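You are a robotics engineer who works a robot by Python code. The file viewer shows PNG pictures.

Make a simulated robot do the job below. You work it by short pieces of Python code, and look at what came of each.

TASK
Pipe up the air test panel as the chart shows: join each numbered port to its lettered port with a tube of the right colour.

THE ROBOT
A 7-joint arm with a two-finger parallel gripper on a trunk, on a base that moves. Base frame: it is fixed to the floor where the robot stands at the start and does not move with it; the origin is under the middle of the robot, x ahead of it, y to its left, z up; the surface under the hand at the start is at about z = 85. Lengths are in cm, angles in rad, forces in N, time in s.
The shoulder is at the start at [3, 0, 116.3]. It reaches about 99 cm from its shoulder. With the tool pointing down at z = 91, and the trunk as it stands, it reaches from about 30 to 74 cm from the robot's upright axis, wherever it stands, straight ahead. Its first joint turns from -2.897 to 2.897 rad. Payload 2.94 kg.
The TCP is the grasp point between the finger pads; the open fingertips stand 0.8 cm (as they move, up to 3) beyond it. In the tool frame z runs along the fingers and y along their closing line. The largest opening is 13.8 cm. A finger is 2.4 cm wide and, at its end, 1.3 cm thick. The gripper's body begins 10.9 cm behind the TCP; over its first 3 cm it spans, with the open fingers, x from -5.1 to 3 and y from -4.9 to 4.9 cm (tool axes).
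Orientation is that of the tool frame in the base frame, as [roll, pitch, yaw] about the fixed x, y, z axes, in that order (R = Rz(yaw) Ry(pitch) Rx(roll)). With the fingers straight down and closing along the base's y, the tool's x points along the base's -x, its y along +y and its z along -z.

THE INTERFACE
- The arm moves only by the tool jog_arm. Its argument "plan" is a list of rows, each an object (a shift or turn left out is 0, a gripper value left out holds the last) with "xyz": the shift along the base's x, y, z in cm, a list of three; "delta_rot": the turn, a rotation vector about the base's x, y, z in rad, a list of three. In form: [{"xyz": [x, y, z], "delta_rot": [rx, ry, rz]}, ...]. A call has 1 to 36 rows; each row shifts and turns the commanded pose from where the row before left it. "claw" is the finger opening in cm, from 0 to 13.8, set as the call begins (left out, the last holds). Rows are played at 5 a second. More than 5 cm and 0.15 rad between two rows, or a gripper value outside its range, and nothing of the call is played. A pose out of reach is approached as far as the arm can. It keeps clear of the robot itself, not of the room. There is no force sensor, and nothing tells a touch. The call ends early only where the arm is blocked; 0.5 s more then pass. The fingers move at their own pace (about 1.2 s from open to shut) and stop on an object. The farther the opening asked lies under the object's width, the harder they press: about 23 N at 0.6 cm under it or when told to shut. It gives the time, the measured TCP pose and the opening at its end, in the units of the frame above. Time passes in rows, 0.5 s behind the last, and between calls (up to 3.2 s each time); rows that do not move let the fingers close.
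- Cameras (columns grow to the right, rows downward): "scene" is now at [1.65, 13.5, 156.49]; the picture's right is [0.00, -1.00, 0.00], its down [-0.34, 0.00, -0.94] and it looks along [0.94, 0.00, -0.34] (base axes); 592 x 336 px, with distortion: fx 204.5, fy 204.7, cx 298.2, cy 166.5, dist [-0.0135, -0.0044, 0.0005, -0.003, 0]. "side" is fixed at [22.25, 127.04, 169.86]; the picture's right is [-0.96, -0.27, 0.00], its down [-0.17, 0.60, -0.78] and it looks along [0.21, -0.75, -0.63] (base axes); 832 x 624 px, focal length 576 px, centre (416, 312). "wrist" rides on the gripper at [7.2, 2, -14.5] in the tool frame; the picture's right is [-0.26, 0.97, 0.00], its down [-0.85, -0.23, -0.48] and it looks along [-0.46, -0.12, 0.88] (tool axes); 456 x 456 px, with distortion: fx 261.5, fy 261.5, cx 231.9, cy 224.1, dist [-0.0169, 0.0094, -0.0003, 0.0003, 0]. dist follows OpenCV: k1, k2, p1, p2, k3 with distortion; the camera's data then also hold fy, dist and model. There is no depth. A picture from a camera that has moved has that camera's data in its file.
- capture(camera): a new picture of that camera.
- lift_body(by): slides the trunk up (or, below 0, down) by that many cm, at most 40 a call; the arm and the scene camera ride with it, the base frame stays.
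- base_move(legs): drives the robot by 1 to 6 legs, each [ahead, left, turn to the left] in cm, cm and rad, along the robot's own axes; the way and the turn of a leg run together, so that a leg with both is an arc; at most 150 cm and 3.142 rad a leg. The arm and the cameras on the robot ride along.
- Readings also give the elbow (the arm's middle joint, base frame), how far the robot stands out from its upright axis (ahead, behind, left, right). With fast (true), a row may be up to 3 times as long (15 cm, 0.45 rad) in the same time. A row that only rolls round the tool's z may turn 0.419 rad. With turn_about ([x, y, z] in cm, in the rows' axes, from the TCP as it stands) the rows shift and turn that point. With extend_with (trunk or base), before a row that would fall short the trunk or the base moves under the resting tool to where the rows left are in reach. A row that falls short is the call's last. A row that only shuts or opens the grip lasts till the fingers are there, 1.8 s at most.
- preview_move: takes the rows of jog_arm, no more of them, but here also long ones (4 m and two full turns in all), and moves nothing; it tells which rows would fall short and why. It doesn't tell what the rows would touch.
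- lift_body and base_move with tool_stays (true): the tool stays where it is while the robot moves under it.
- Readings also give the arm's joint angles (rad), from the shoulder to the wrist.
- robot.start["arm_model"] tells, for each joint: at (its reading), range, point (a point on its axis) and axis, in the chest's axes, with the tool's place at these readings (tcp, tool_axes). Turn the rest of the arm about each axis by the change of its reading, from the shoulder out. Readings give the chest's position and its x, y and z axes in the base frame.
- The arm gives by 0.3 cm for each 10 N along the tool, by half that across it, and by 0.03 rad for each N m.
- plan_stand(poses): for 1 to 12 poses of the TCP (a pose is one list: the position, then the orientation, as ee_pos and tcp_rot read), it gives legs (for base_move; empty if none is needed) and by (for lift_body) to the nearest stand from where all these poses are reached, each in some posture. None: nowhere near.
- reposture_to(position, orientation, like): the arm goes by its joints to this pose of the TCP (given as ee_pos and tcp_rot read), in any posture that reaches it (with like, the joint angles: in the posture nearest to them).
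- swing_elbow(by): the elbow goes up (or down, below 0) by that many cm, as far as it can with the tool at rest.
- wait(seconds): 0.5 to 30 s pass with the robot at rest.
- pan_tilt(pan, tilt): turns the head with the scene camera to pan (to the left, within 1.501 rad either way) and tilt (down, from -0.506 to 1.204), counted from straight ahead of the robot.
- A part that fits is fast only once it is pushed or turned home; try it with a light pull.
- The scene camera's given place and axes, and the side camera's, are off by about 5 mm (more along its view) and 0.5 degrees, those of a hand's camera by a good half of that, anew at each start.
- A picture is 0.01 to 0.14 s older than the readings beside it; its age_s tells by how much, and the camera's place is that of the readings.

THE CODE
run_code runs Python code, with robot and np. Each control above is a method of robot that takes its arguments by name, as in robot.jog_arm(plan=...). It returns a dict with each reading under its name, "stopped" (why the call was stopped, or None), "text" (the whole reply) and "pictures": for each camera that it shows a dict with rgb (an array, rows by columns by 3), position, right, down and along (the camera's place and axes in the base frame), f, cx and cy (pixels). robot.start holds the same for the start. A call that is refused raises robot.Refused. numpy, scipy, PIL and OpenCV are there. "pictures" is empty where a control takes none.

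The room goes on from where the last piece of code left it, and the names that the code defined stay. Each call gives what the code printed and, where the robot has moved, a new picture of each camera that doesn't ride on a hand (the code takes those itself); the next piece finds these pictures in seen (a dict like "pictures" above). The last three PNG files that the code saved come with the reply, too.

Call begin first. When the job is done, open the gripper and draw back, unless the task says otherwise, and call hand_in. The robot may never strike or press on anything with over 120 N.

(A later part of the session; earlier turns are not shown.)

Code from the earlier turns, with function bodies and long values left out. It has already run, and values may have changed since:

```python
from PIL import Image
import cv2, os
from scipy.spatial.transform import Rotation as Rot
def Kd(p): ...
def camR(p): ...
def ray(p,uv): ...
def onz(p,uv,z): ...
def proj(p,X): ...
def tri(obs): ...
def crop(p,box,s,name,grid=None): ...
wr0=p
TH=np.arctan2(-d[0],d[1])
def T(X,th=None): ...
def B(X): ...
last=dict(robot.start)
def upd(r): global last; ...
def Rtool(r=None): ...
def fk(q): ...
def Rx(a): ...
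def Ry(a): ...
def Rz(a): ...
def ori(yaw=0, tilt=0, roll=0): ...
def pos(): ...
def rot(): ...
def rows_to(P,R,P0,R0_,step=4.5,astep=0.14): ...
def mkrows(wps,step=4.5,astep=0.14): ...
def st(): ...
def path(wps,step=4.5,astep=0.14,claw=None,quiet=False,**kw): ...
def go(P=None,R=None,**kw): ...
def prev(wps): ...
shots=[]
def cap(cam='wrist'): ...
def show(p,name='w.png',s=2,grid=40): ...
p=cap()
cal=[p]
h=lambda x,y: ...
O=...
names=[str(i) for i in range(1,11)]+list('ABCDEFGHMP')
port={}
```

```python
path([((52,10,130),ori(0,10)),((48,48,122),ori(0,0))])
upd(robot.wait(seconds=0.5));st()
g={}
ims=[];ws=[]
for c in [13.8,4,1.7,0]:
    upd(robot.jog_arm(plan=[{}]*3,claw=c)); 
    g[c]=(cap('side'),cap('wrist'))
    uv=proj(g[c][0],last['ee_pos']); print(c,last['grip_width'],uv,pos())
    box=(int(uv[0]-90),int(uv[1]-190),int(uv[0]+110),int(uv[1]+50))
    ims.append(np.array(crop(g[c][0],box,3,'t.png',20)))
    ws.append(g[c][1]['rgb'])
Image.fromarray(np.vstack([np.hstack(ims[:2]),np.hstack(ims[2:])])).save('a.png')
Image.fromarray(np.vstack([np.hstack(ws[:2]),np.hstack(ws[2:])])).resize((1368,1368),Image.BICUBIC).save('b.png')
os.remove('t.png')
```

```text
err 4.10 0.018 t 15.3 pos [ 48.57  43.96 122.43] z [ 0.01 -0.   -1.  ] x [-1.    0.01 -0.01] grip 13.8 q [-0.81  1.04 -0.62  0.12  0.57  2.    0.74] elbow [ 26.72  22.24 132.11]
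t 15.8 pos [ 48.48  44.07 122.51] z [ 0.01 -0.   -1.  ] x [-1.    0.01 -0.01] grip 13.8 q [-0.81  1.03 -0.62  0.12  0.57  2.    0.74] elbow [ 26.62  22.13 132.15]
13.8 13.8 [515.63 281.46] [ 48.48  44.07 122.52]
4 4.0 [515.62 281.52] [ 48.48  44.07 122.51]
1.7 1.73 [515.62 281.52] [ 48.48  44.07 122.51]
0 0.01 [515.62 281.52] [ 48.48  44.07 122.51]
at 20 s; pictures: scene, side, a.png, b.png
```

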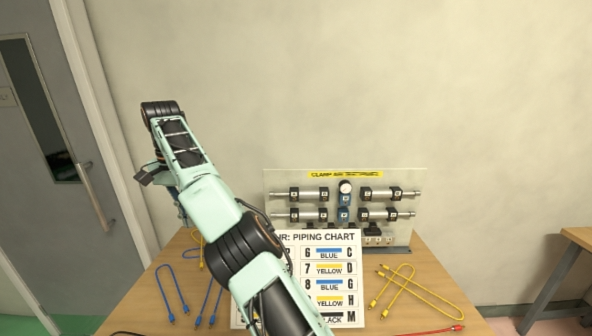

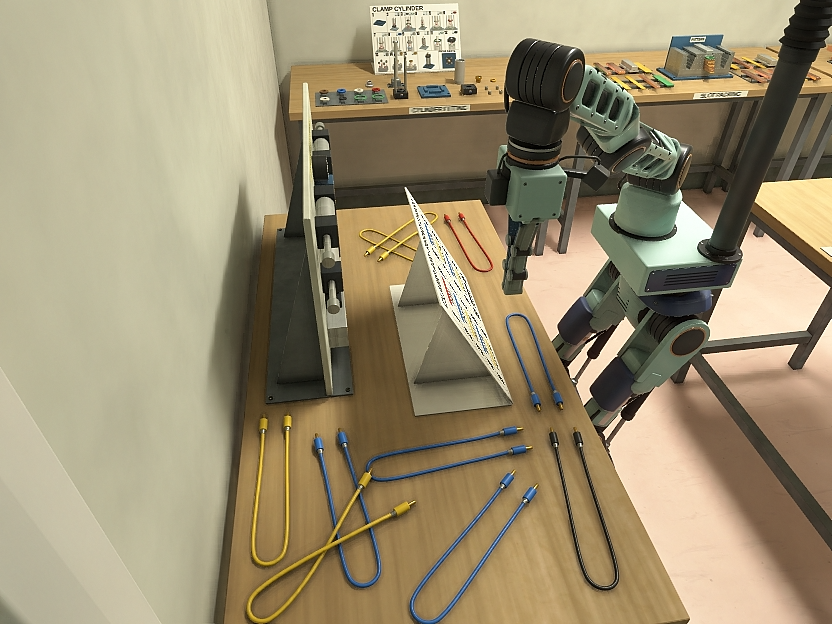

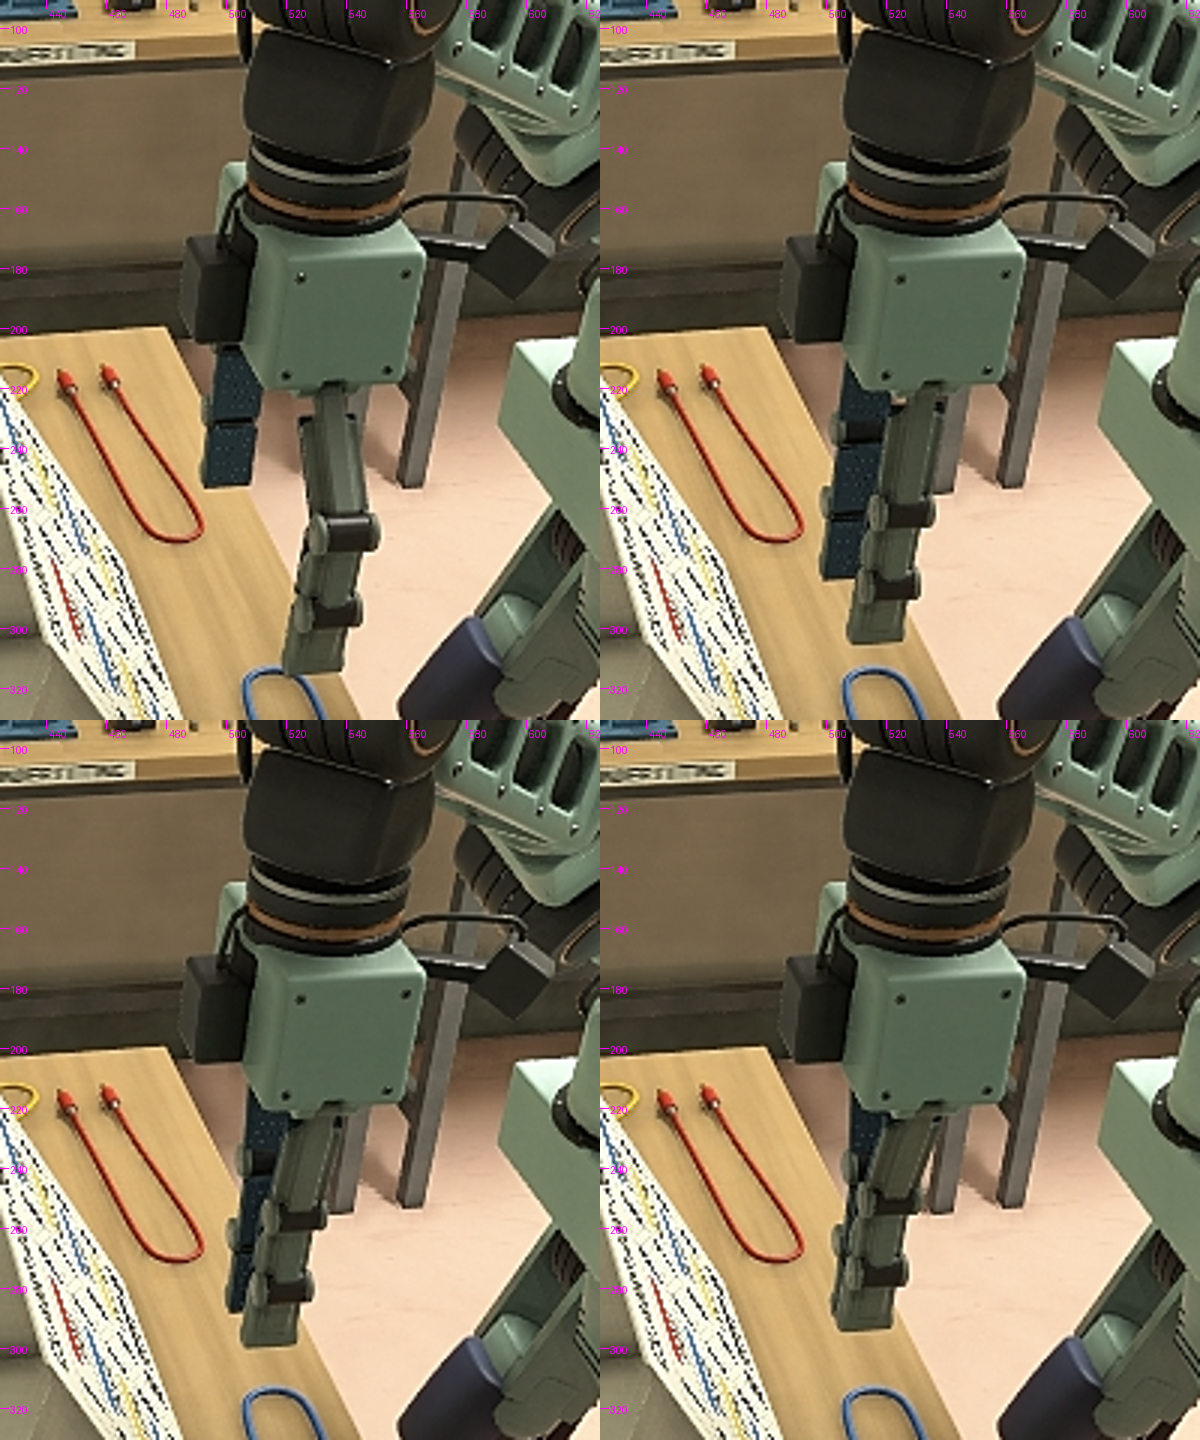

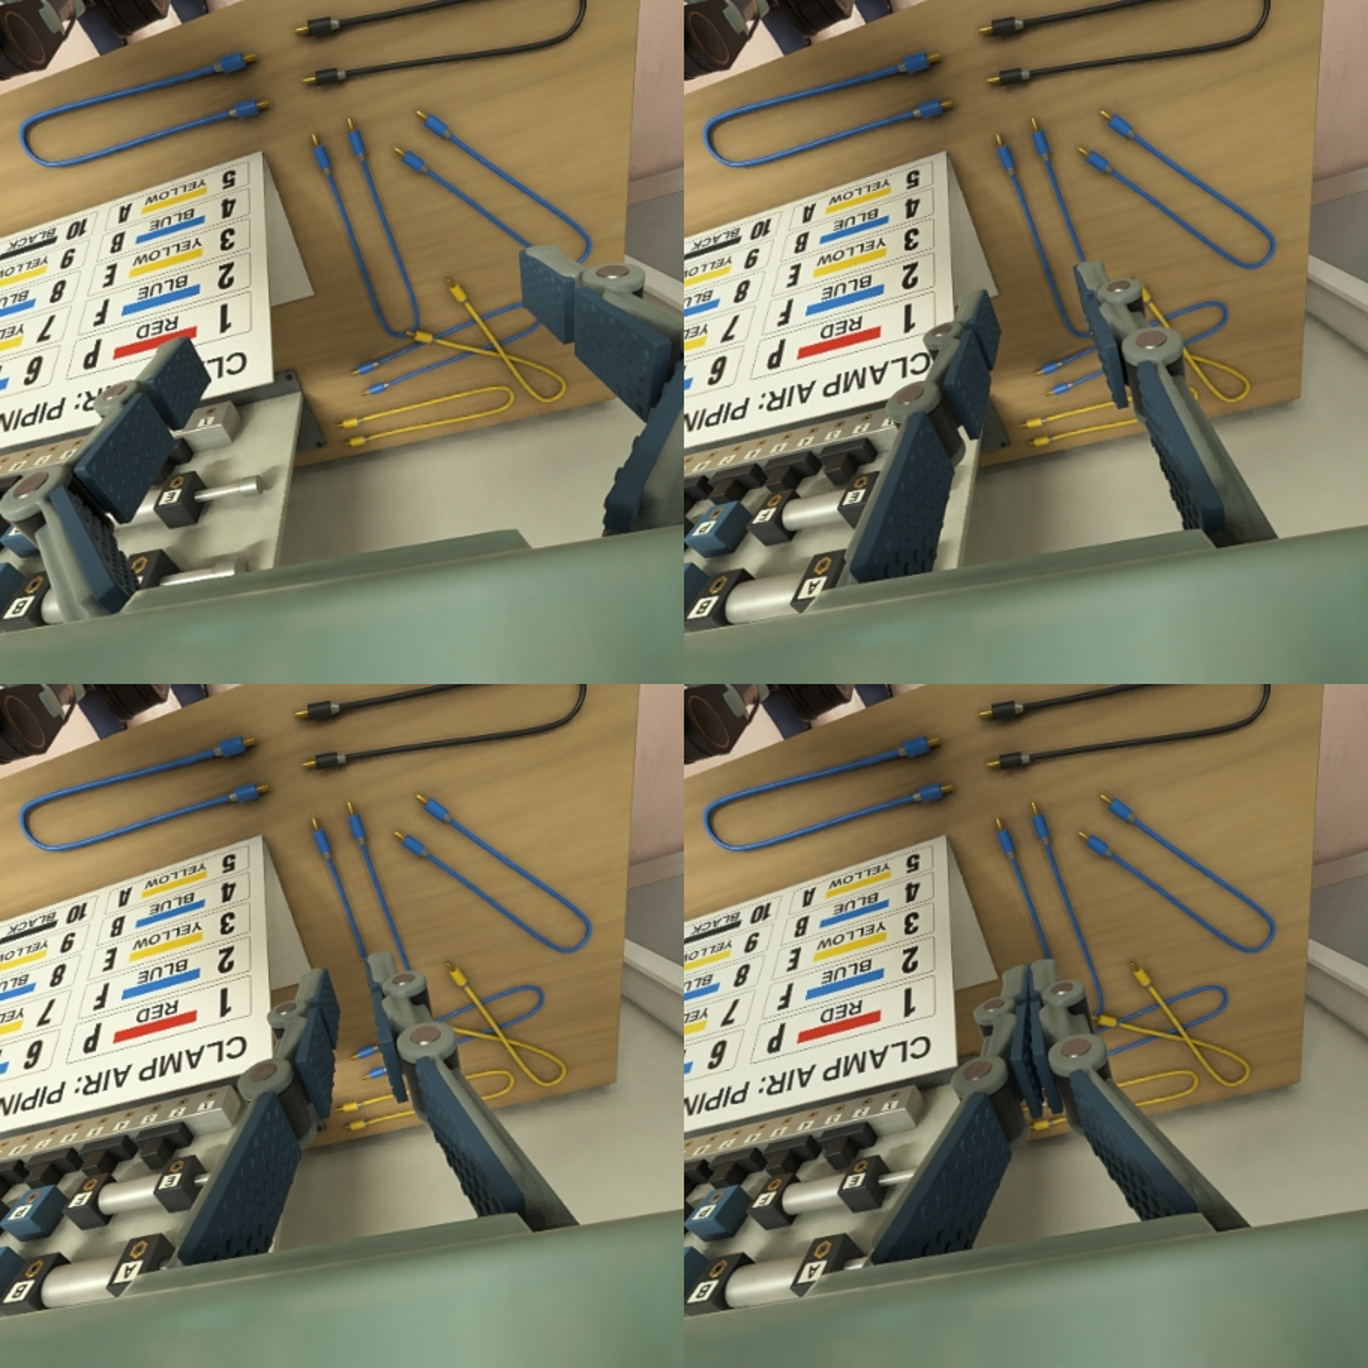

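```python
path([((45,25,128),ori(0,10)),((55,-18,124),ori(0,30))],claw=13.8)
W=[((60,-22,110),ori(0,50)),((60,-24,112),ori(25,45,0)),((60,-22,118),ori(0,55,90)),((60,-20,118),ori(0,70,180))]
prev(W)
prev(W[:2]+[((60,-22,118),ori(0,55,-90)),((60,-20,118),ori(0,70,-179))])
```

```text
err 0.20 0.003 t 24.5 pos [ 54.85 -17.93 124.12] z [ 0.5  -0.   -0.87] x [-0.87 -0.   -0.5 ] grip 13.75 q [-0.55  0.23 -1.16  1.67  0.58  0.98 -0.78] elbow [ 12.68   2.22 150.96]
every row is in reach
every row is in reach
at 24 s; pictures: scene, side
```

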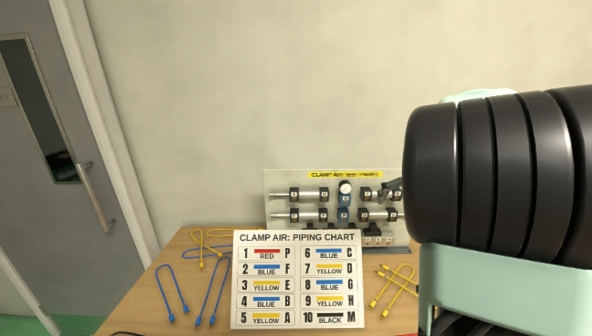

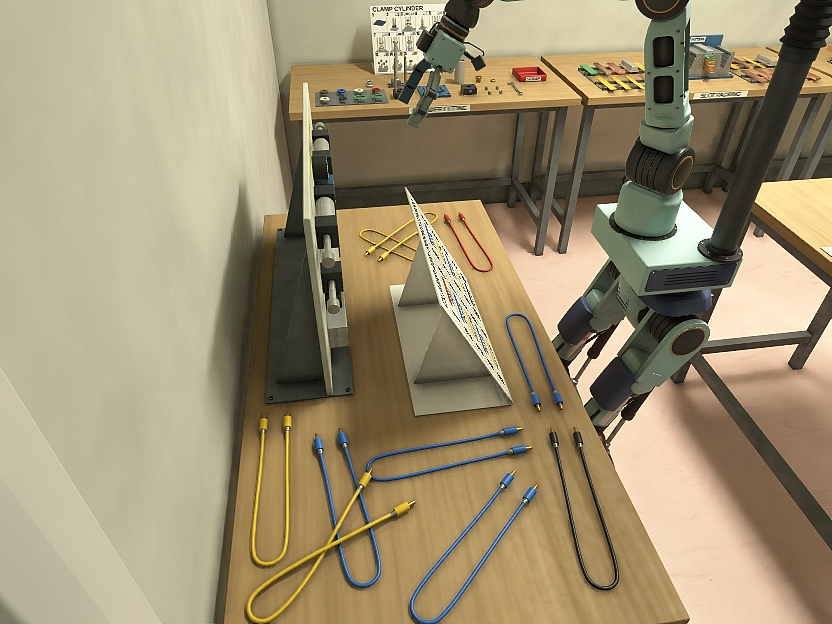

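```python
W=[((60,-23,110),ori(0,45)),((61,-25,104),ori(20,45,0)),((60,-24,118),ori(20,45,45)),((60,-22,121),ori(10,55,90)),((60,-20,121),ori(0,75,170)),((60,-24,112),ori(15,70,185))]
ws=[]
for P,R in W:
    go(P,R,quiet=True); upd(robot.wait(seconds=1)); st(); cal.append(cap()); ws.append(cal[-1]['rgb'])
Image.fromarray(np.vstack([np.hstack(ws[:3]),np.hstack(ws[3:])])).save('b.png')
```

```text
t 26.8 pos [ 59.99 -23.34 109.96] z [ 0.71 -0.   -0.71] x [-0.71 -0.   -0.71] grip 13.75 q [-0.07  0.44 -0.76  1.93  1.46  0.66 -1.69] elbow [ 20.71  -1.19 147.69]
t 28.8 pos [ 60.97 -24.79 103.92] z [ 0.66  0.25 -0.71] x [-0.66 -0.24 -0.71] grip 13.75 q [ 0.18  0.69 -0.67  1.73  1.48  1.03 -1.99] elbow [ 27.21  -6.42 142.44]
t 31.4 pos [ 59.87 -24.01 117.92] z [ 0.66  0.23 -0.71] x [-0.71  0.49 -0.5 ] grip 13.75 q [ 0.05  0.48 -0.83  1.63  1.23  1.12 -0.89] elbow [ 21.13  -3.53 147.3 ]
t 34.2 pos [ 60.22 -21.96 121.21] z [ 0.81  0.14 -0.57] x [-0.17  0.99 -0.  ] grip 13.75 q [-0.1   0.32 -0.88  1.85  1.42  0.9  -0.16] elbow [ 16.52  -1.19 149.84]
t 37.7 pos [ 60.03 -20.02 121.08] z [ 0.97 -0.   -0.26] x [0.26 0.17 0.95] grip 13.75 q [-0.08  0.24 -0.73  2.2   2.21  0.85  0.56] elbow [ 14.43  -1.24 150.62]
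t 39.7 pos [ 59.85 -24.03 111.98] z [ 0.91  0.24 -0.34] x [0.35 0.01 0.94] grip 13.75 q [ 0.21  0.6  -0.69  1.98  1.93  1.26  0.89] elbow [ 24.51  -6.65 144.6 ]
at 40 s; pictures: scene, side, b.png
```

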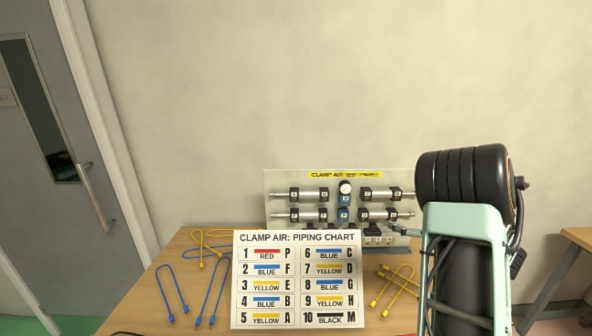

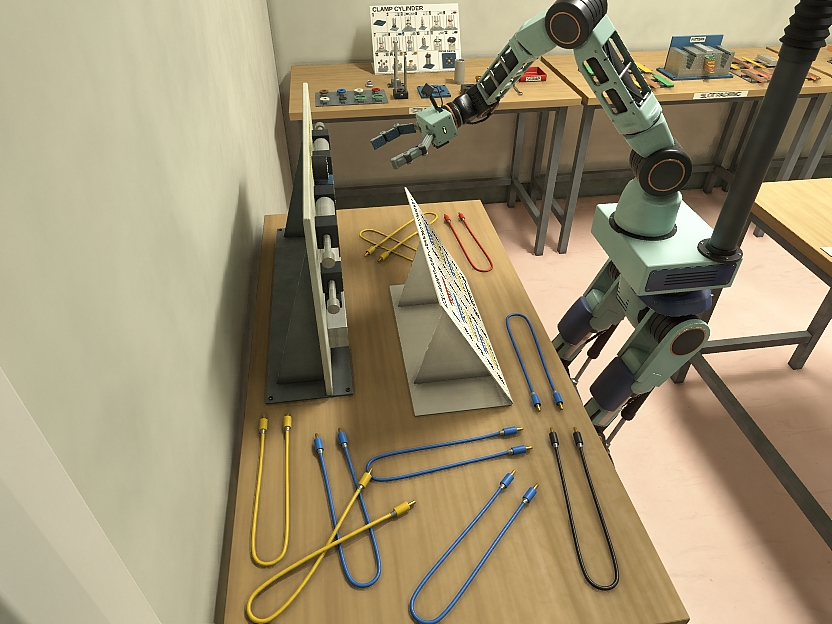

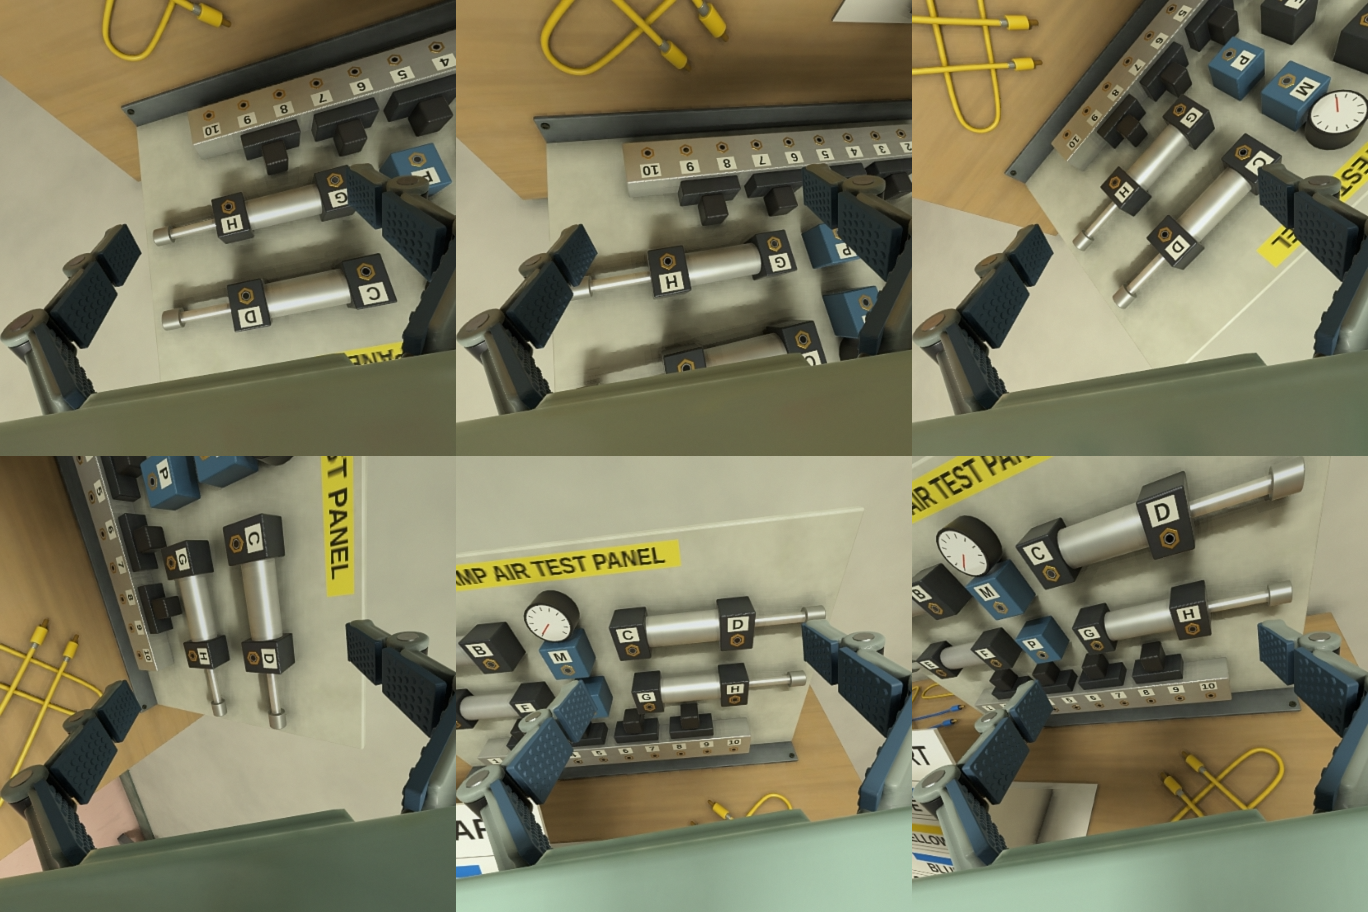

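```python
for p in cal:
    ct=p['Rt'].T@(p['position']-p['tcp']); Rc=p['Rt'].T@camR(p).T
    print(ct, Rot.from_matrix(Rc).as_rotvec()*1000)
def rect(p,C,e1,e2,half,res):
    # C,e1,e2 in table frame; image right=e1, down=e2
    h1,h2=(half,half) if np.isscalar(half) else half
    a=np.arange(-h1,h1+res/2,res);b=np.arange(-h2,h2+res/2,res)
    A,Bb=np.meshgrid(a,b)
    X=np.array(C,float)+A[...,None]*np.array(e1,float)+Bb[...,None]*np.array(e2,float)
    c=(B(X)-np.array(p['position']))@camR(p).T
    K,d=Kd(p); zz=np.maximum(c[...,2],1e-3)
    x=c[...,0]/zz;y=c[...,1]/zz;r2=x*x+y*y
    k=1+d[0]*r2+d[1]*r2*r2
    xd=x*k+2*d[2]*x*y+d[3]*(r2+2*x*x); yd=y*k+d[2]*(r2+2*y*y)+2*d[3]*x*y
    mx=(K[0,0]*xd+K[0,2]);my=(K[1,1]*yd+K[1,2])
    bad=(c[...,2]<0.1)|(r2>3.5); mx[bad]=-100
    return cv2.remap(p['rgb'],mx.astype(np.float32),my.astype(np.float32),cv2.INTER_CUBIC)
rowsim=[]
for p in cal:
    rowsim.append(np.hstack([rect(p,port[n],(0,-1,0),(0,0,-1),1.5,0.04) for n in names]))
Image.fromarray(np.vstack(rowsim)).save('a.png')
```

```text
[  7.13   2.08 -14.52] [-350.58 -453.99 1793.62]
[  7.17   1.9  -14.48] [-348.89 -453.43 1794.72]
[  7.24   2.1  -14.37] [-346.49 -451.6  1795.27]
[  7.26   1.85 -14.42] [-346.1  -455.44 1795.66]
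[  7.31   2.16 -14.54] [-347.97 -453.52 1792.28]
[  7.17   2.08 -14.48] [-344.69 -455.09 1793.4 ]
[  7.3    1.95 -14.58] [-348.01 -452.6  1793.66]
[  7.24   1.92 -14.63] [-346.6  -453.42 1794.51]
[  7.13   1.82 -14.54] [-346.95 -454.96 1792.85]
[  7.14   2.04 -14.54] [-344.66 -455.42 1792.52]
at 40 s; pictures: a.png
```

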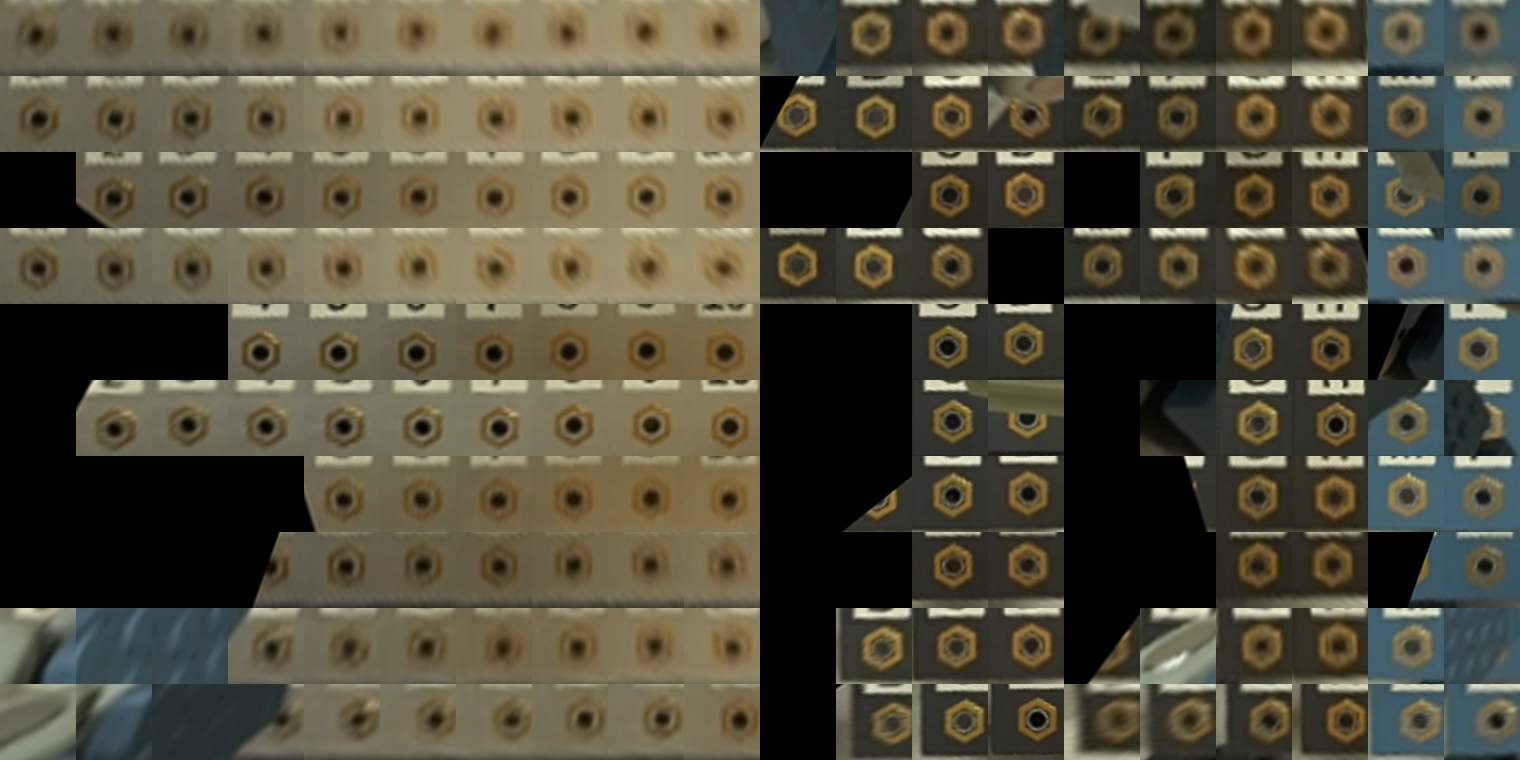

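```python
from scipy.optimize import least_squares
from scipy import ndimage as ndi
def hexmask(res,half,rad):
    a=np.arange(-half,half+res/2,res);A,Bb=np.meshgrid(a,a)
    m=np.max([np.abs(A*np.cos(t)+Bb*np.sin(t)) for t in (0,np.pi/3,2*np.pi/3)],0)
    return m,np.hypot(A,Bb)
RES=0.025
hm,rr=hexmask(RES,0.95,0)
tb=ndi.gaussian_filter(((hm<0.74)&(hm>0.48)).astype(np.float32),3)
td=ndi.gaussian_filter(1-(rr<0.33).astype(np.float32),3)
k0=int(round((0.95-0.55)/RES))
def detect(p,X,half=1.6):
    im=rect(p,X,(0,-1,0),(0,0,-1),half,RES).astype(np.float32)
    br=im[...,0]-im[...,2]; lu=im.mean(2)
    s1=cv2.matchTemplate(br,tb,cv2.TM_CCOEFF_NORMED)
    s2=cv2.matchTemplate(lu,td[k0:-k0,k0:-k0].copy(),cv2.TM_CCOEFF_NORMED)[k0:-k0,k0:-k0]
    sc=(s1+s2)/2
    i,j=np.unravel_index(np.argmax(sc),sc.shape)
    if not(0<i<sc.shape[0]-1 and 0<j<sc.shape[1]-1): return None,0
    di=0.5*(sc[i-1,j]-sc[i+1,j])/(sc[i-1,j]-2*sc[i,j]+sc[i+1,j]); dj=0.5*(sc[i,j-1]-sc[i,j+1])/(sc[i,j-1]-2*sc[i,j]+sc[i,j+1])
    c0=(sc.shape[0]-1)/2
    Y=np.array(X,float)+np.array([0,-(j+dj-c0)*RES,-(i+di-c0)*RES])
    return proj(p,B(Y)),float(sc[i,j])
obs=[]
for i,p in enumerate(cal):
    line=''
    for n in names:
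        uv0=proj(p,B(port[n]))
        if not(8<uv0[0]<448 and 8<uv0[1]<400): line+='  . ';continue
        uv,sc=detect(p,port[n]); line+=' %3d'%(sc*100)
        if uv is not None and sc>0.6: obs.append((i,n,uv))
    print(line)
print(len(obs))
def corr(p,x):
    # x: 3 shift (camera axes), 3 rotvec (camera axes)
    q=dict(p);Rc=camR(p).T
    U,_,Vt=np.linalg.svd(Rc);Rc=U@Vt
    q['position']=np.array(p['position'])+Rc@x[:3]
    Rn=Rc@Rot.from_rotvec(x[3:6]).as_matrix()
    q['right'],q['down'],q['along']=Rn.T
    return q
def resid(z,sp=None):
    x=z[:6];Pp=z[6:66].reshape(20,3)
    if sp is None: cs=[corr(p,x) for p in cal]
    else:
        e=z[66:].reshape(-1,6); cs=[corr(p,x+e[i]) for i,p in enumerate(cal)]
    r=np.concatenate([proj(cs[i],B(Pp[names.index(n)]))-uv for i,n,uv in obs])
    if sp is not None: r=np.concatenate([r,(e/np.array([sp[0]]*3+[sp[1]]*3)).ravel()*0.2])
    return r
z0=np.concatenate([np.zeros(6),np.array([port[n] for n in names]).ravel()])
sol=least_squares(resid,z0,loss='soft_l1',f_scale=0.3)
print(sol.x[:3],sol.x[3:6]*1000,'rms',np.sqrt(np.mean(sol.fun**2)),np.median(np.abs(sol.fun)))
print(sol.x[6:].reshape(20,3))
R_=sol.fun.reshape(-1,2)
for i in range(len(cal)): print(i,R_[[o[0]==i for o in obs]].mean(0),R_[[o[0]==i for o in obs]].std(0))
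```

```text
69  77  71  74  79  77  73  73  75  73  14  85  88  82  81  83  80  80  82  76
  80  82  82  78  84  84  83  85  82  82  76  80  88  84  84  88  88  86  89  87
  .   .   82  83  84  86  87  86  85  85  .   .   91  86  .   90  91  90  77  89
  79  80  79  83  86  83  82  83  81  79  82  89  89  .   88  89  86  81  87  83
  .   .   .   85  85  86  87  85  86  88  .   .   91  90  .   .   82  90  .   93
  .   79  83  81  83  85  85  87  87  89  .   .   91  76  .    0  86  91  91  45
  .   .   .   .   84  88  84  83  83  83  .   .   90  92  .   .   90  90  91  89
  .   .   .   .   81  83  82  80  80  80  .   .   87  90  .   .   89  89  .   86
  26  39  27  70  77  77  80  77  81  79  .   83  86  90  .    0  87  88  86  38
   0  13  34  34   0   0   0  81   0   0  .    0  83  89   0  81   0   0  87  82
141
[-0.04  0.04  0.71] [ 1.95 -2.61  1.83] rms 0.34293165020715227 0.20381518923332465
[[ 72.55  16.1   91.  ]
 [ 72.54  11.48  91.09]
 [ 72.56   6.87  91.1 ]
 [ 72.56   2.29  91.13]
 [ 72.59  -2.32  91.13]
 [ 72.62  -6.91  91.13]
 [ 72.64 -11.5   91.14]
 [ 72.68 -16.09  91.14]
 [ 72.68 -20.68  91.16]
 [ 72.71 -25.26  91.17]
 [ 72.7   15.91 113.87]
 [ 72.51   3.89 114.06]
 [ 72.7  -13.1  113.99]
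 [ 72.83 -25.07 113.97]
 [ 72.59  15.9  103.91]
 [ 72.57   3.87 104.03]
 [ 72.68 -13.1  104.01]
 [ 72.74 -25.05 104.04]
 [ 72.64  -4.62 111.99]
 [ 72.64  -4.62 104.  ]]
0 [-0.43 -0.11] [0.22 0.15]
1 [0.2  0.18] [0.16 0.09]
2 [-0.18  0.28] [0.28 0.26]
3 [ 0.03 -0.01] [0.06 0.17]
4 [-0.23  0.15] [0.14 0.14]
5 [ 0.04 -0.12] [0.17 0.13]
6 [ 0.47 -0.39] [0.17 0.3 ]
7 [-0.51 -0.56] [0.2  0.26]
8 [0.51 0.16] [0.14 0.27]
9 [0.01 0.09] [0.39 0.1 ]
at 40 s; pictures: none, as the robot has not moved
```

```python
OFF={str(i):(20.7-4.6*(i-1),0) for i in range(1,11)}
OFF.update(A=(20.5,2),B=(8.5,2),C=(-8.5,2),D=(-20.5,2),E=(20.5,1),F=(8.5,1),G=(-8.5,1),H=(-20.5,1),P=(0,1),M=(0,3))
def pmodel(a):
    u0,v0,yaw,zn,zl,du=a
    out={}
    for n,(dv,k) in OFF.items():
        z=[zn,zl,zl+10,zl+8][k]
        out[n]=np.array([u0,v0,0])+Rz(yaw)@np.array([du if k==0 else 0,dv,z])
    return out
def fit(cal,obs,sp=(0.04,0.001),extra=False):
    def res(z):
        x=z[:6];Pm=pmodel(z[6:12]);e=z[15:].reshape(-1,6)
        cs=[corr(p,x+e[i]) for i,p in enumerate(cal)]
        for c in cs:
            c['f']=c['f']*(1+z[12]);c['fy']=c['fy']*(1+z[12]);c['cx']+=z[13];c['cy']+=z[14]
        r=[]
        for i in range(len(cal)):
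            oo=[o for o in obs if o[0]==i]
            if oo: r.append((proj(cs[i],B(np.array([Pm[o[1]] for o in oo])))-np.array([o[2] for o in oo])).ravel())
        r=np.concatenate(r)/0.12
        return np.concatenate([r,(e/np.array([sp[0]]*3+[sp[1]]*3)).ravel(),z[12:15]/(np.array([0.02,2,2]) if extra else 1e-5)])
    z0=np.concatenate([np.zeros(6),[72.6,-4.6,0,91.1,104,0],np.zeros(3+6*len(cal))])
    so=least_squares(res,z0,loss='soft_l1',x_scale='jac')
    cov=np.linalg.inv(so.jac.T@so.jac);sd=np.sqrt(np.diag(cov))
    print('mount',so.x[:3],so.x[3:6]*1000,'sd',sd[:3],sd[3:6]*1000);print('panel',np.round(so.x[6:12],4).tolist(),'sd',np.round(sd[6:12],4).tolist(),'intr',so.x[12]*100,so.x[13:15])
    print('rms px',np.sqrt(np.mean(so.fun[:2*len(obs)]**2))*0.12,'cost',so.cost)
    return so
so=fit(cal,obs)
print(so.x[15:].reshape(-1,6)*np.array([1,1,1,1000,1000,1000]))
so2=fit(cal,obs,extra=True)
```

```text
mount [-0.13 -0.05  0.67] [-0.44 -0.17  1.81] sd [0.03 0.03 0.1 ] [0.52 0.54 0.52]
panel [72.6415, -4.6011, 0.0076, 91.0904, 103.9971, -0.0031] sd [0.0846, 0.0289, 0.0007, 0.0645, 0.0636, 0.009] intr 6.274858828106486e-06 [-0.  0.]
rms px 0.06384809559353448 cost 47.610878042571244
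[[-0.09 -0.01  0.09  0.97 -0.35  0.48]
 [ 0.05  0.04 -0.06 -0.29  0.04 -0.82]
 [-0.04  0.11 -0.13 -0.43  0.28 -0.71]
 [ 0.04 -0.03 -0.02 -0.41 -0.07 -1.15]
 [-0.01  0.02  0.03 -0.39 -0.63  0.66]
 [-0.01  0.   -0.02  0.25 -0.58  0.28]
 [ 0.05 -0.04  0.07  0.27  0.59 -0.16]
 [-0.05 -0.04  0.01  0.52 -0.23  0.46]
 [ 0.08  0.02 -0.02  0.28  0.42  0.89]
 [-0.   -0.01  0.03 -0.59  0.54 -0.2 ]]
mount [-0.14 -0.05  0.59] [-0.45 -1.12  1.87] sd [0.03 0.03 0.11] [0.8  0.71 0.53]
panel [72.6279, -4.6008, 0.0073, 91.0946, 104.0083, 0.0075] sd [0.0865, 0.0293, 0.0007, 0.0659, 0.0645, 0.0125] intr 0.21018528147812732 [-0.33 -0.01]
rms px 0.06010625823500684 cost 45.317778795081985
at 40 s; pictures: none, as the robot has not moved
```

```python
MX=so.x[:6].copy()
PB={n:B(v) for n,v in pmodel(so.x[6:12]).items()}
TH=TH+so.x[8]; cT,sT=np.cos(TH),np.sin(TH); RT=np.array([[cT,-sT,0],[sT,cT,0],[0,0,1.]])
port={n:T(v) for n,v in PB.items()}; print(port)
Rct=Rot.from_matrix([p['Rt'].T@camR(p).T for p in shots if p['cam']=='wrist']).mean().as_matrix()
cts=np.array([p['Rt'].T@(p['position']-p['tcp']) for p in shots if p['cam']=='wrist']);print(cts.mean(0))
ct0=np.array([7.2,2,-14.5])
toolcam=corr(dict(wr0,position=ct0,right=Rct[:,0],down=Rct[:,1],along=Rct[:,2]),MX)
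print(toolcam['position'],camR(toolcam))
def tc(p): return dict(toolcam,rgb=p['rgb'])
from PIL import ImageDraw
def overlay(p,box,s,pts=(),lines=(),name=None,grid=20):
    im=crop(p,box,s,'/tmp/t.png',grid);d=ImageDraw.Draw(im)
    f=lambda uv:((uv[0]+.5-box[0])*s,(uv[1]+.5-box[1])*s)
    for uv in pts:
        x,y=f(uv);d.ellipse([x-2,y-2,x+2,y+2],outline=(255,0,0))
    for L in lines: d.line([f(a) for a in L],fill=(0,255,0))
    if name: im.save(name)
    return im
ims=[]
for c in [4,1.7]:
    p=g[c][1];w=p['grip']/2
    pts=[proj(toolcam,(x,y,z)) for x in(-1.2,1.2) for y in(-w,w) for z in (0,1,2,3)]
    ims.append(np.array(overlay(p,(160,160,320,300),5,pts)))
Image.fromarray(np.hstack(ims)).save('a.png')
```

```text
{'1': array([72.6 , 15.55, 91.09]), '2': array([72.6 , 10.95, 91.09]), '3': array([72.6 ,  6.35, 91.09]), '4': array([72.6 ,  1.75, 91.09]), '5': array([72.6 , -2.85, 91.09]), '6': array([72.6 , -7.45, 91.09]), '7': array([ 72.6 , -12.05,  91.09]), '8': array([ 72.6 , -16.65,  91.09]), '9': array([ 72.6 , -21.25,  91.09]), '10': array([ 72.6 , -25.85,  91.09]), 'A': array([ 72.6 ,  15.35, 114.  ]), 'B': array([ 72.6 ,   3.35, 114.  ]), 'C': array([ 72.6 , -13.65, 114.  ]), 'D': array([ 72.6 , -25.65, 114.  ]), 'E': array([ 72.6 ,  15.35, 104.  ]), 'F': array([ 72.6 ,   3.35, 104.  ]), 'G': array([ 72.6 , -13.65, 104.  ]), 'H': array([ 72.6 , -25.65, 104.  ]), 'P': array([ 72.6 ,  -5.15, 104.  ]), 'M': array([ 72.6 ,  -5.15, 112.  ])}
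[  7.22   1.96 -14.52]
[  6.97   1.8  -13.89] [[-0.26  0.96 -0.  ]
 [-0.85 -0.23 -0.48]
 [-0.46 -0.13  0.88]]
at 40 s; pictures: t.png, a.png
```

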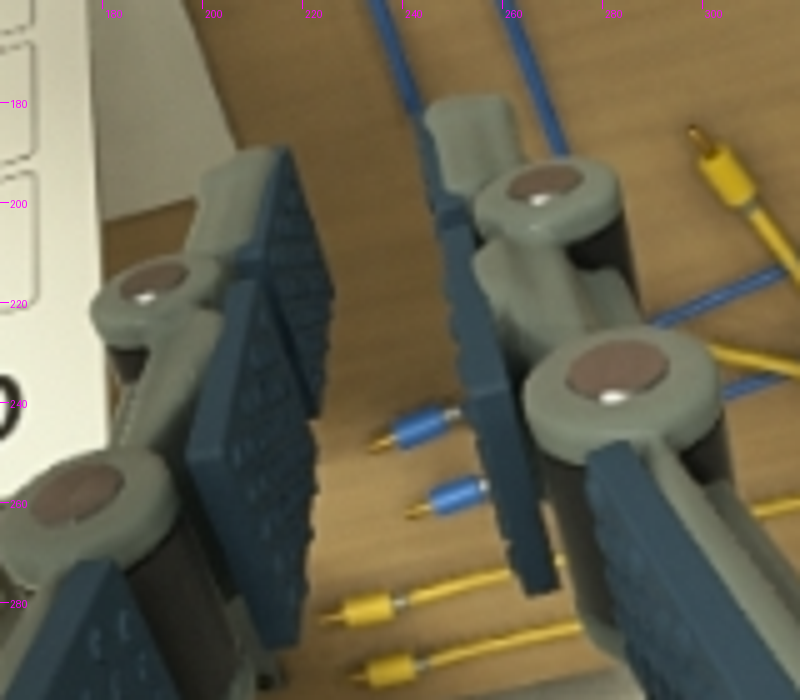

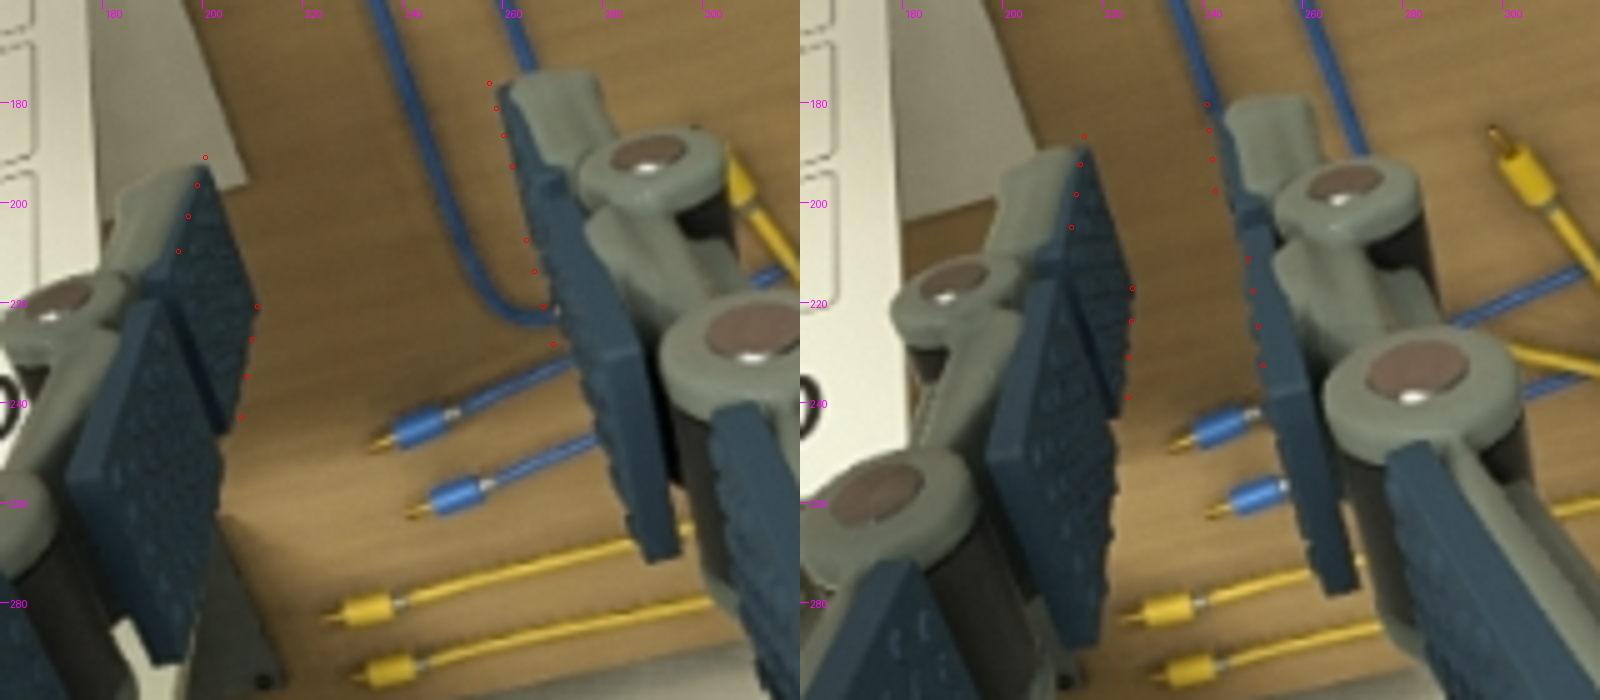

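```python
C=lambda p:corr(p,MX)
def cap(cam='wrist'):
    r=upd(robot.capture(camera=cam)); p=dict(r['pictures'][cam])
    p['tcp']=np.array(last['ee_pos']);p['Rt']=Rtool();p['grip']=last['grip_width'];p['cam']=cam;p['id']=len(shots);p['q']=np.array(last['joint angles'])
    if cam=='wrist':
        p['raw']=np.array(p['position']); p=corr(p,MX)
    shots.append(p);return p
h15=lambda x,y:((x+.5)/1.5-.5,(y+.5)/1.5-.5)
X,e=tri([(C(cal[0]),h(441,286)),(C(cal[1]),h(351,121))]);print('TR',T(X),e)
X,e=tri([(C(g[13.8][1]),h15(272,384)),(C(wr0),h(770,497))]);print('TL?',T(X),e)
print('BL',T(onz(C(g[13.8][1]),h15(262,152),85.2)),T(onz(C(wr0),h(626,281),85.2)),'BR',T(onz(C(wr0),h(371,471),85.2)))
X,e=tri([(C(g[13.8][1]),h15(262,152)),(C(wr0),h(626,281))]);print('BL tri',T(X),e)
print('base back L',T(onz(C(g[13.8][1]),h15(313,293),85.2)))
path([((52,-20,124),ori(0,40,90)),((50,-5,126),ori(0,10,90))])
ims=[cap()]
go((50,14,124),ori(0,0,90));ims.append(cap())
go((45,22,124),ori(0,0,30));ims.append(cap())
for i,p in enumerate(ims): show(p,'w%d.png'%i)
```

```text
TR [ 57.16  -6.87 111.77] [array([-0.1,  0.1]), array([ 0.2, -0.3])]
TL? [ 60.26  32.98 107.99] [array([-0.7,  3.3]), array([-0.5, -2.4])]
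BL [42.4  34.84 85.2 ] [42.57 35.21 85.2 ] BR [42.14 -6.65 85.2 ]
BL tri [42.34 35.07 86.05] [array([ 0.2, -0.4]), array([-0.1,  0.3])]
base back L [61.24 34.85 85.2 ]
err 0.34 0.005 t 43.3 pos [ 49.72  -4.82 125.94] z [ 0.17 -0.   -0.98] x [ 0.  1. -0.] grip 13.75 q [-0.51  0.13 -0.7   1.54  0.11  1.33  1.37] elbow [ 10.6    1.62 151.29]
err 0.39 0.008 t 44.9 pos [ 49.92  13.62 123.97] z [-0.    0.01 -1.  ] x [0.   1.   0.01] grip 13.75 q [-0.73  0.34 -0.62  1.33  0.2   1.53  1.7 ] elbow [ 15.55   8.07 149.38]
err 0.50 0.006 t 46.9 pos [ 45.37  22.33 124.09] z [ 0.    0.01 -1.  ] x [-0.87  0.5   0.  ] grip 13.75 q [-0.78  0.28 -0.39  1.38  0.11  1.51  0.92] elbow [ 13.05   8.14 149.9 ]
at 47 s; pictures: scene, side, w0.png, w1.png, w2.png
```

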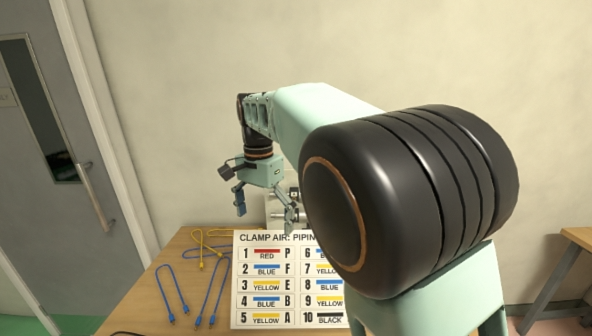

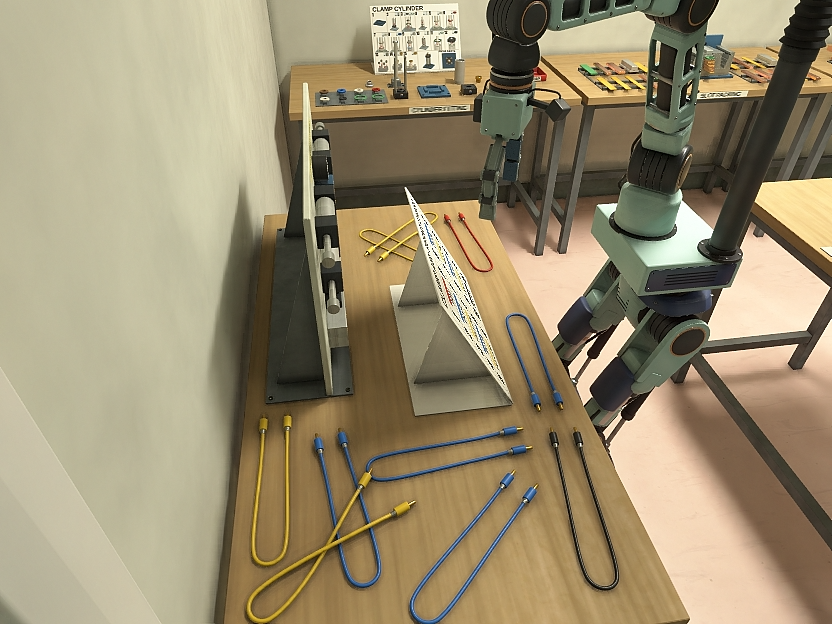

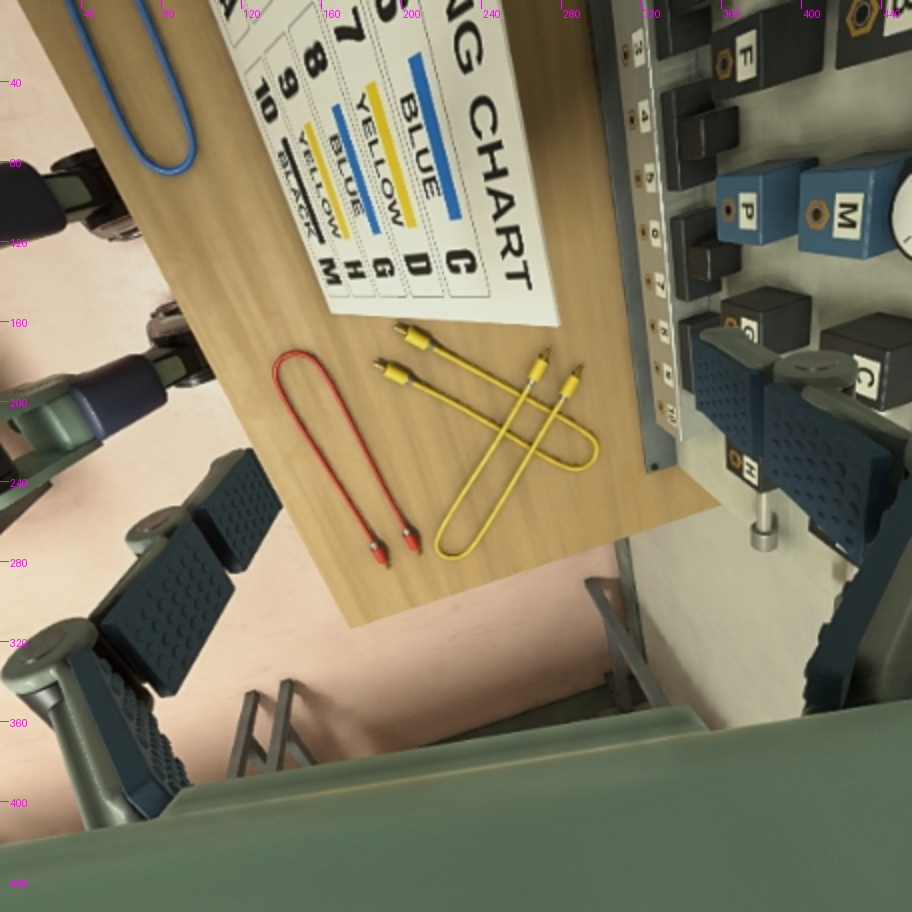

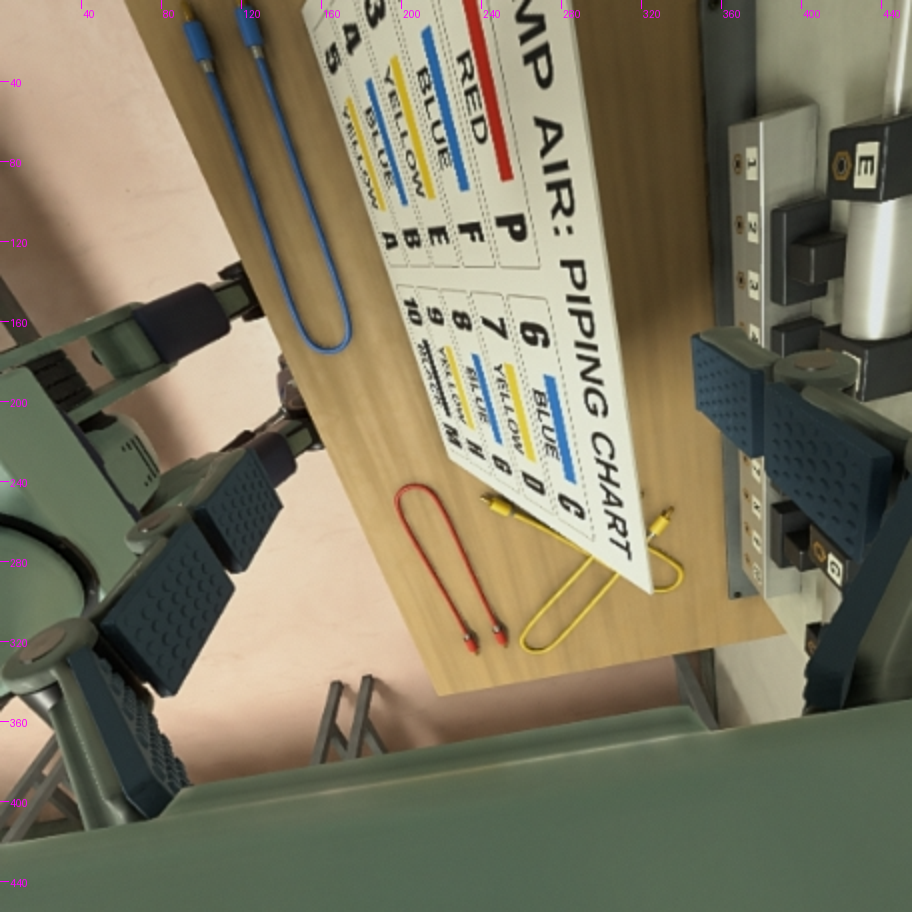

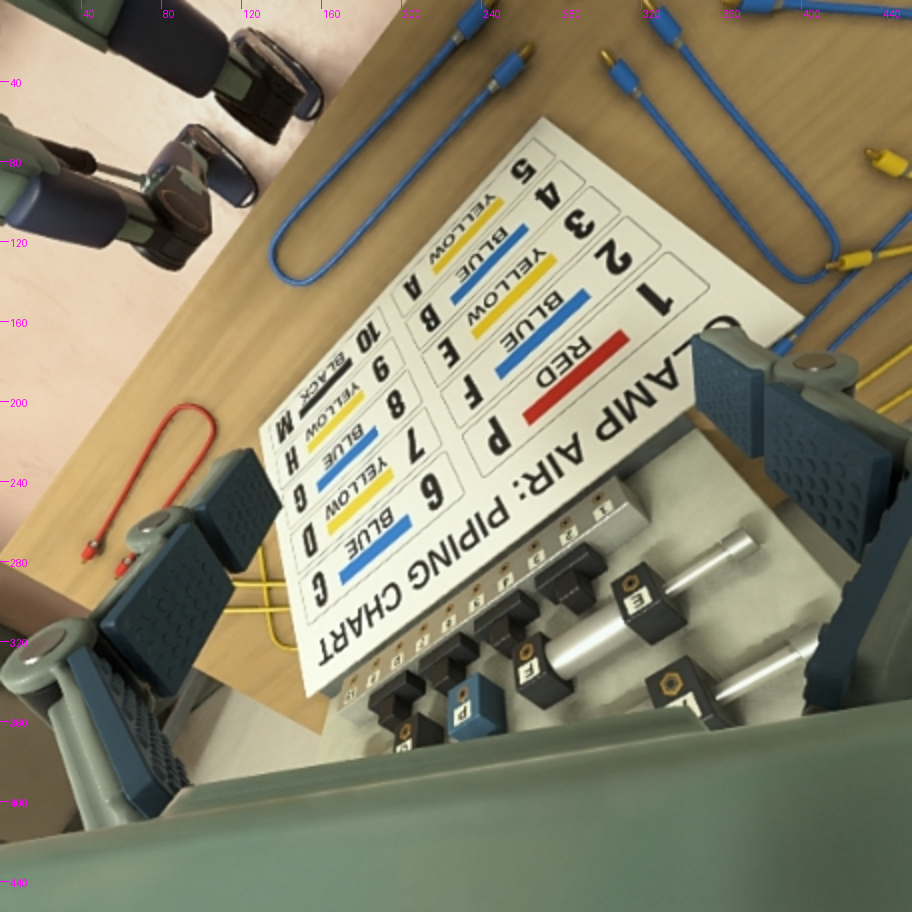

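```python
X,e=tri([(ims[0],h(559,327)),(ims[1],h(654,594)),(ims[2],h(307,697))]);print('TR',T(X),e);cTR=T(X)
X,e=tri([(C(g[13.8][1]),h15(272,384)),(ims[2],h(805,318))]);print('TL',T(X),e);cTL=T(X)
X,e=tri([(C(g[13.8][1]),h15(262,152)),(C(wr0),h(626,281)),(ims[2],h(542,117))]);print('BL',T(X),e);cBL=T(X)
X,e=tri([(ims[0],h(331,313)),(ims[1],h(449,459)),(ims[2],h(259,429)),(C(wr0),h(371,471))]);print('BR',T(X),e);cBR=T(X)
X,e=tri([(ims[0],h(352,628)),(ims[1],h(440,696))]);print('table FR',T(X),e)
d=(cTR+cTL-cBL-cBR)/2; print(np.degrees(np.arctan2(d[0],d[2])),np.linalg.norm(d))
Rg=ori(0,-30,90)
prev([((50,14,124),ori(0,0,90)),(np.array([56.5,14,110.5])-6*Rg[:,2],Rg),((56.5,14,110.5),Rg)])
print(robot.plan_stand(poses=[list(B([56.5,14,110.5]))+list(Rot.from_matrix(RT@Rg).as_euler('xyz'))])['text'])
```

```text
TR [ 57.19  -7.02 111.35] [array([0.2, 0.5]), array([-1. , -0.5]), array([0.5, 0.5])]
TL [ 57.21  34.93 111.73] [array([-0.3, -1.2]), array([1., 1.])]
BL [42.26 35.   86.01] [array([-0.3, -0.7]), array([-0.5,  0.2]), array([1.2, 0.2])]
BR [42.07 -6.82 85.56] [array([0. , 0.1]), array([-0.4, -1.3]), array([ 0.2, -0. ]), array([-0.8,  0.8])]
table FR [ 29.31 -46.28  85.93] [array([-0.1,  0. ]), array([ 0.1, -0. ])]
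30.26939290950213 29.821464912582577
would fall short: row 5, 6 (row 5: joint 6 at its end (1 is at the shoulder); short by 4.5 cm and 0.175 rad; the last pose is in reach with the trunk moved by 5.0 cm; with extend_with the robot looks for a place from which the rows are in reach)
legs: [[15.0, 0.0, 0.0]]
by: 0.0
at 47 s; pictures: scene, side
```

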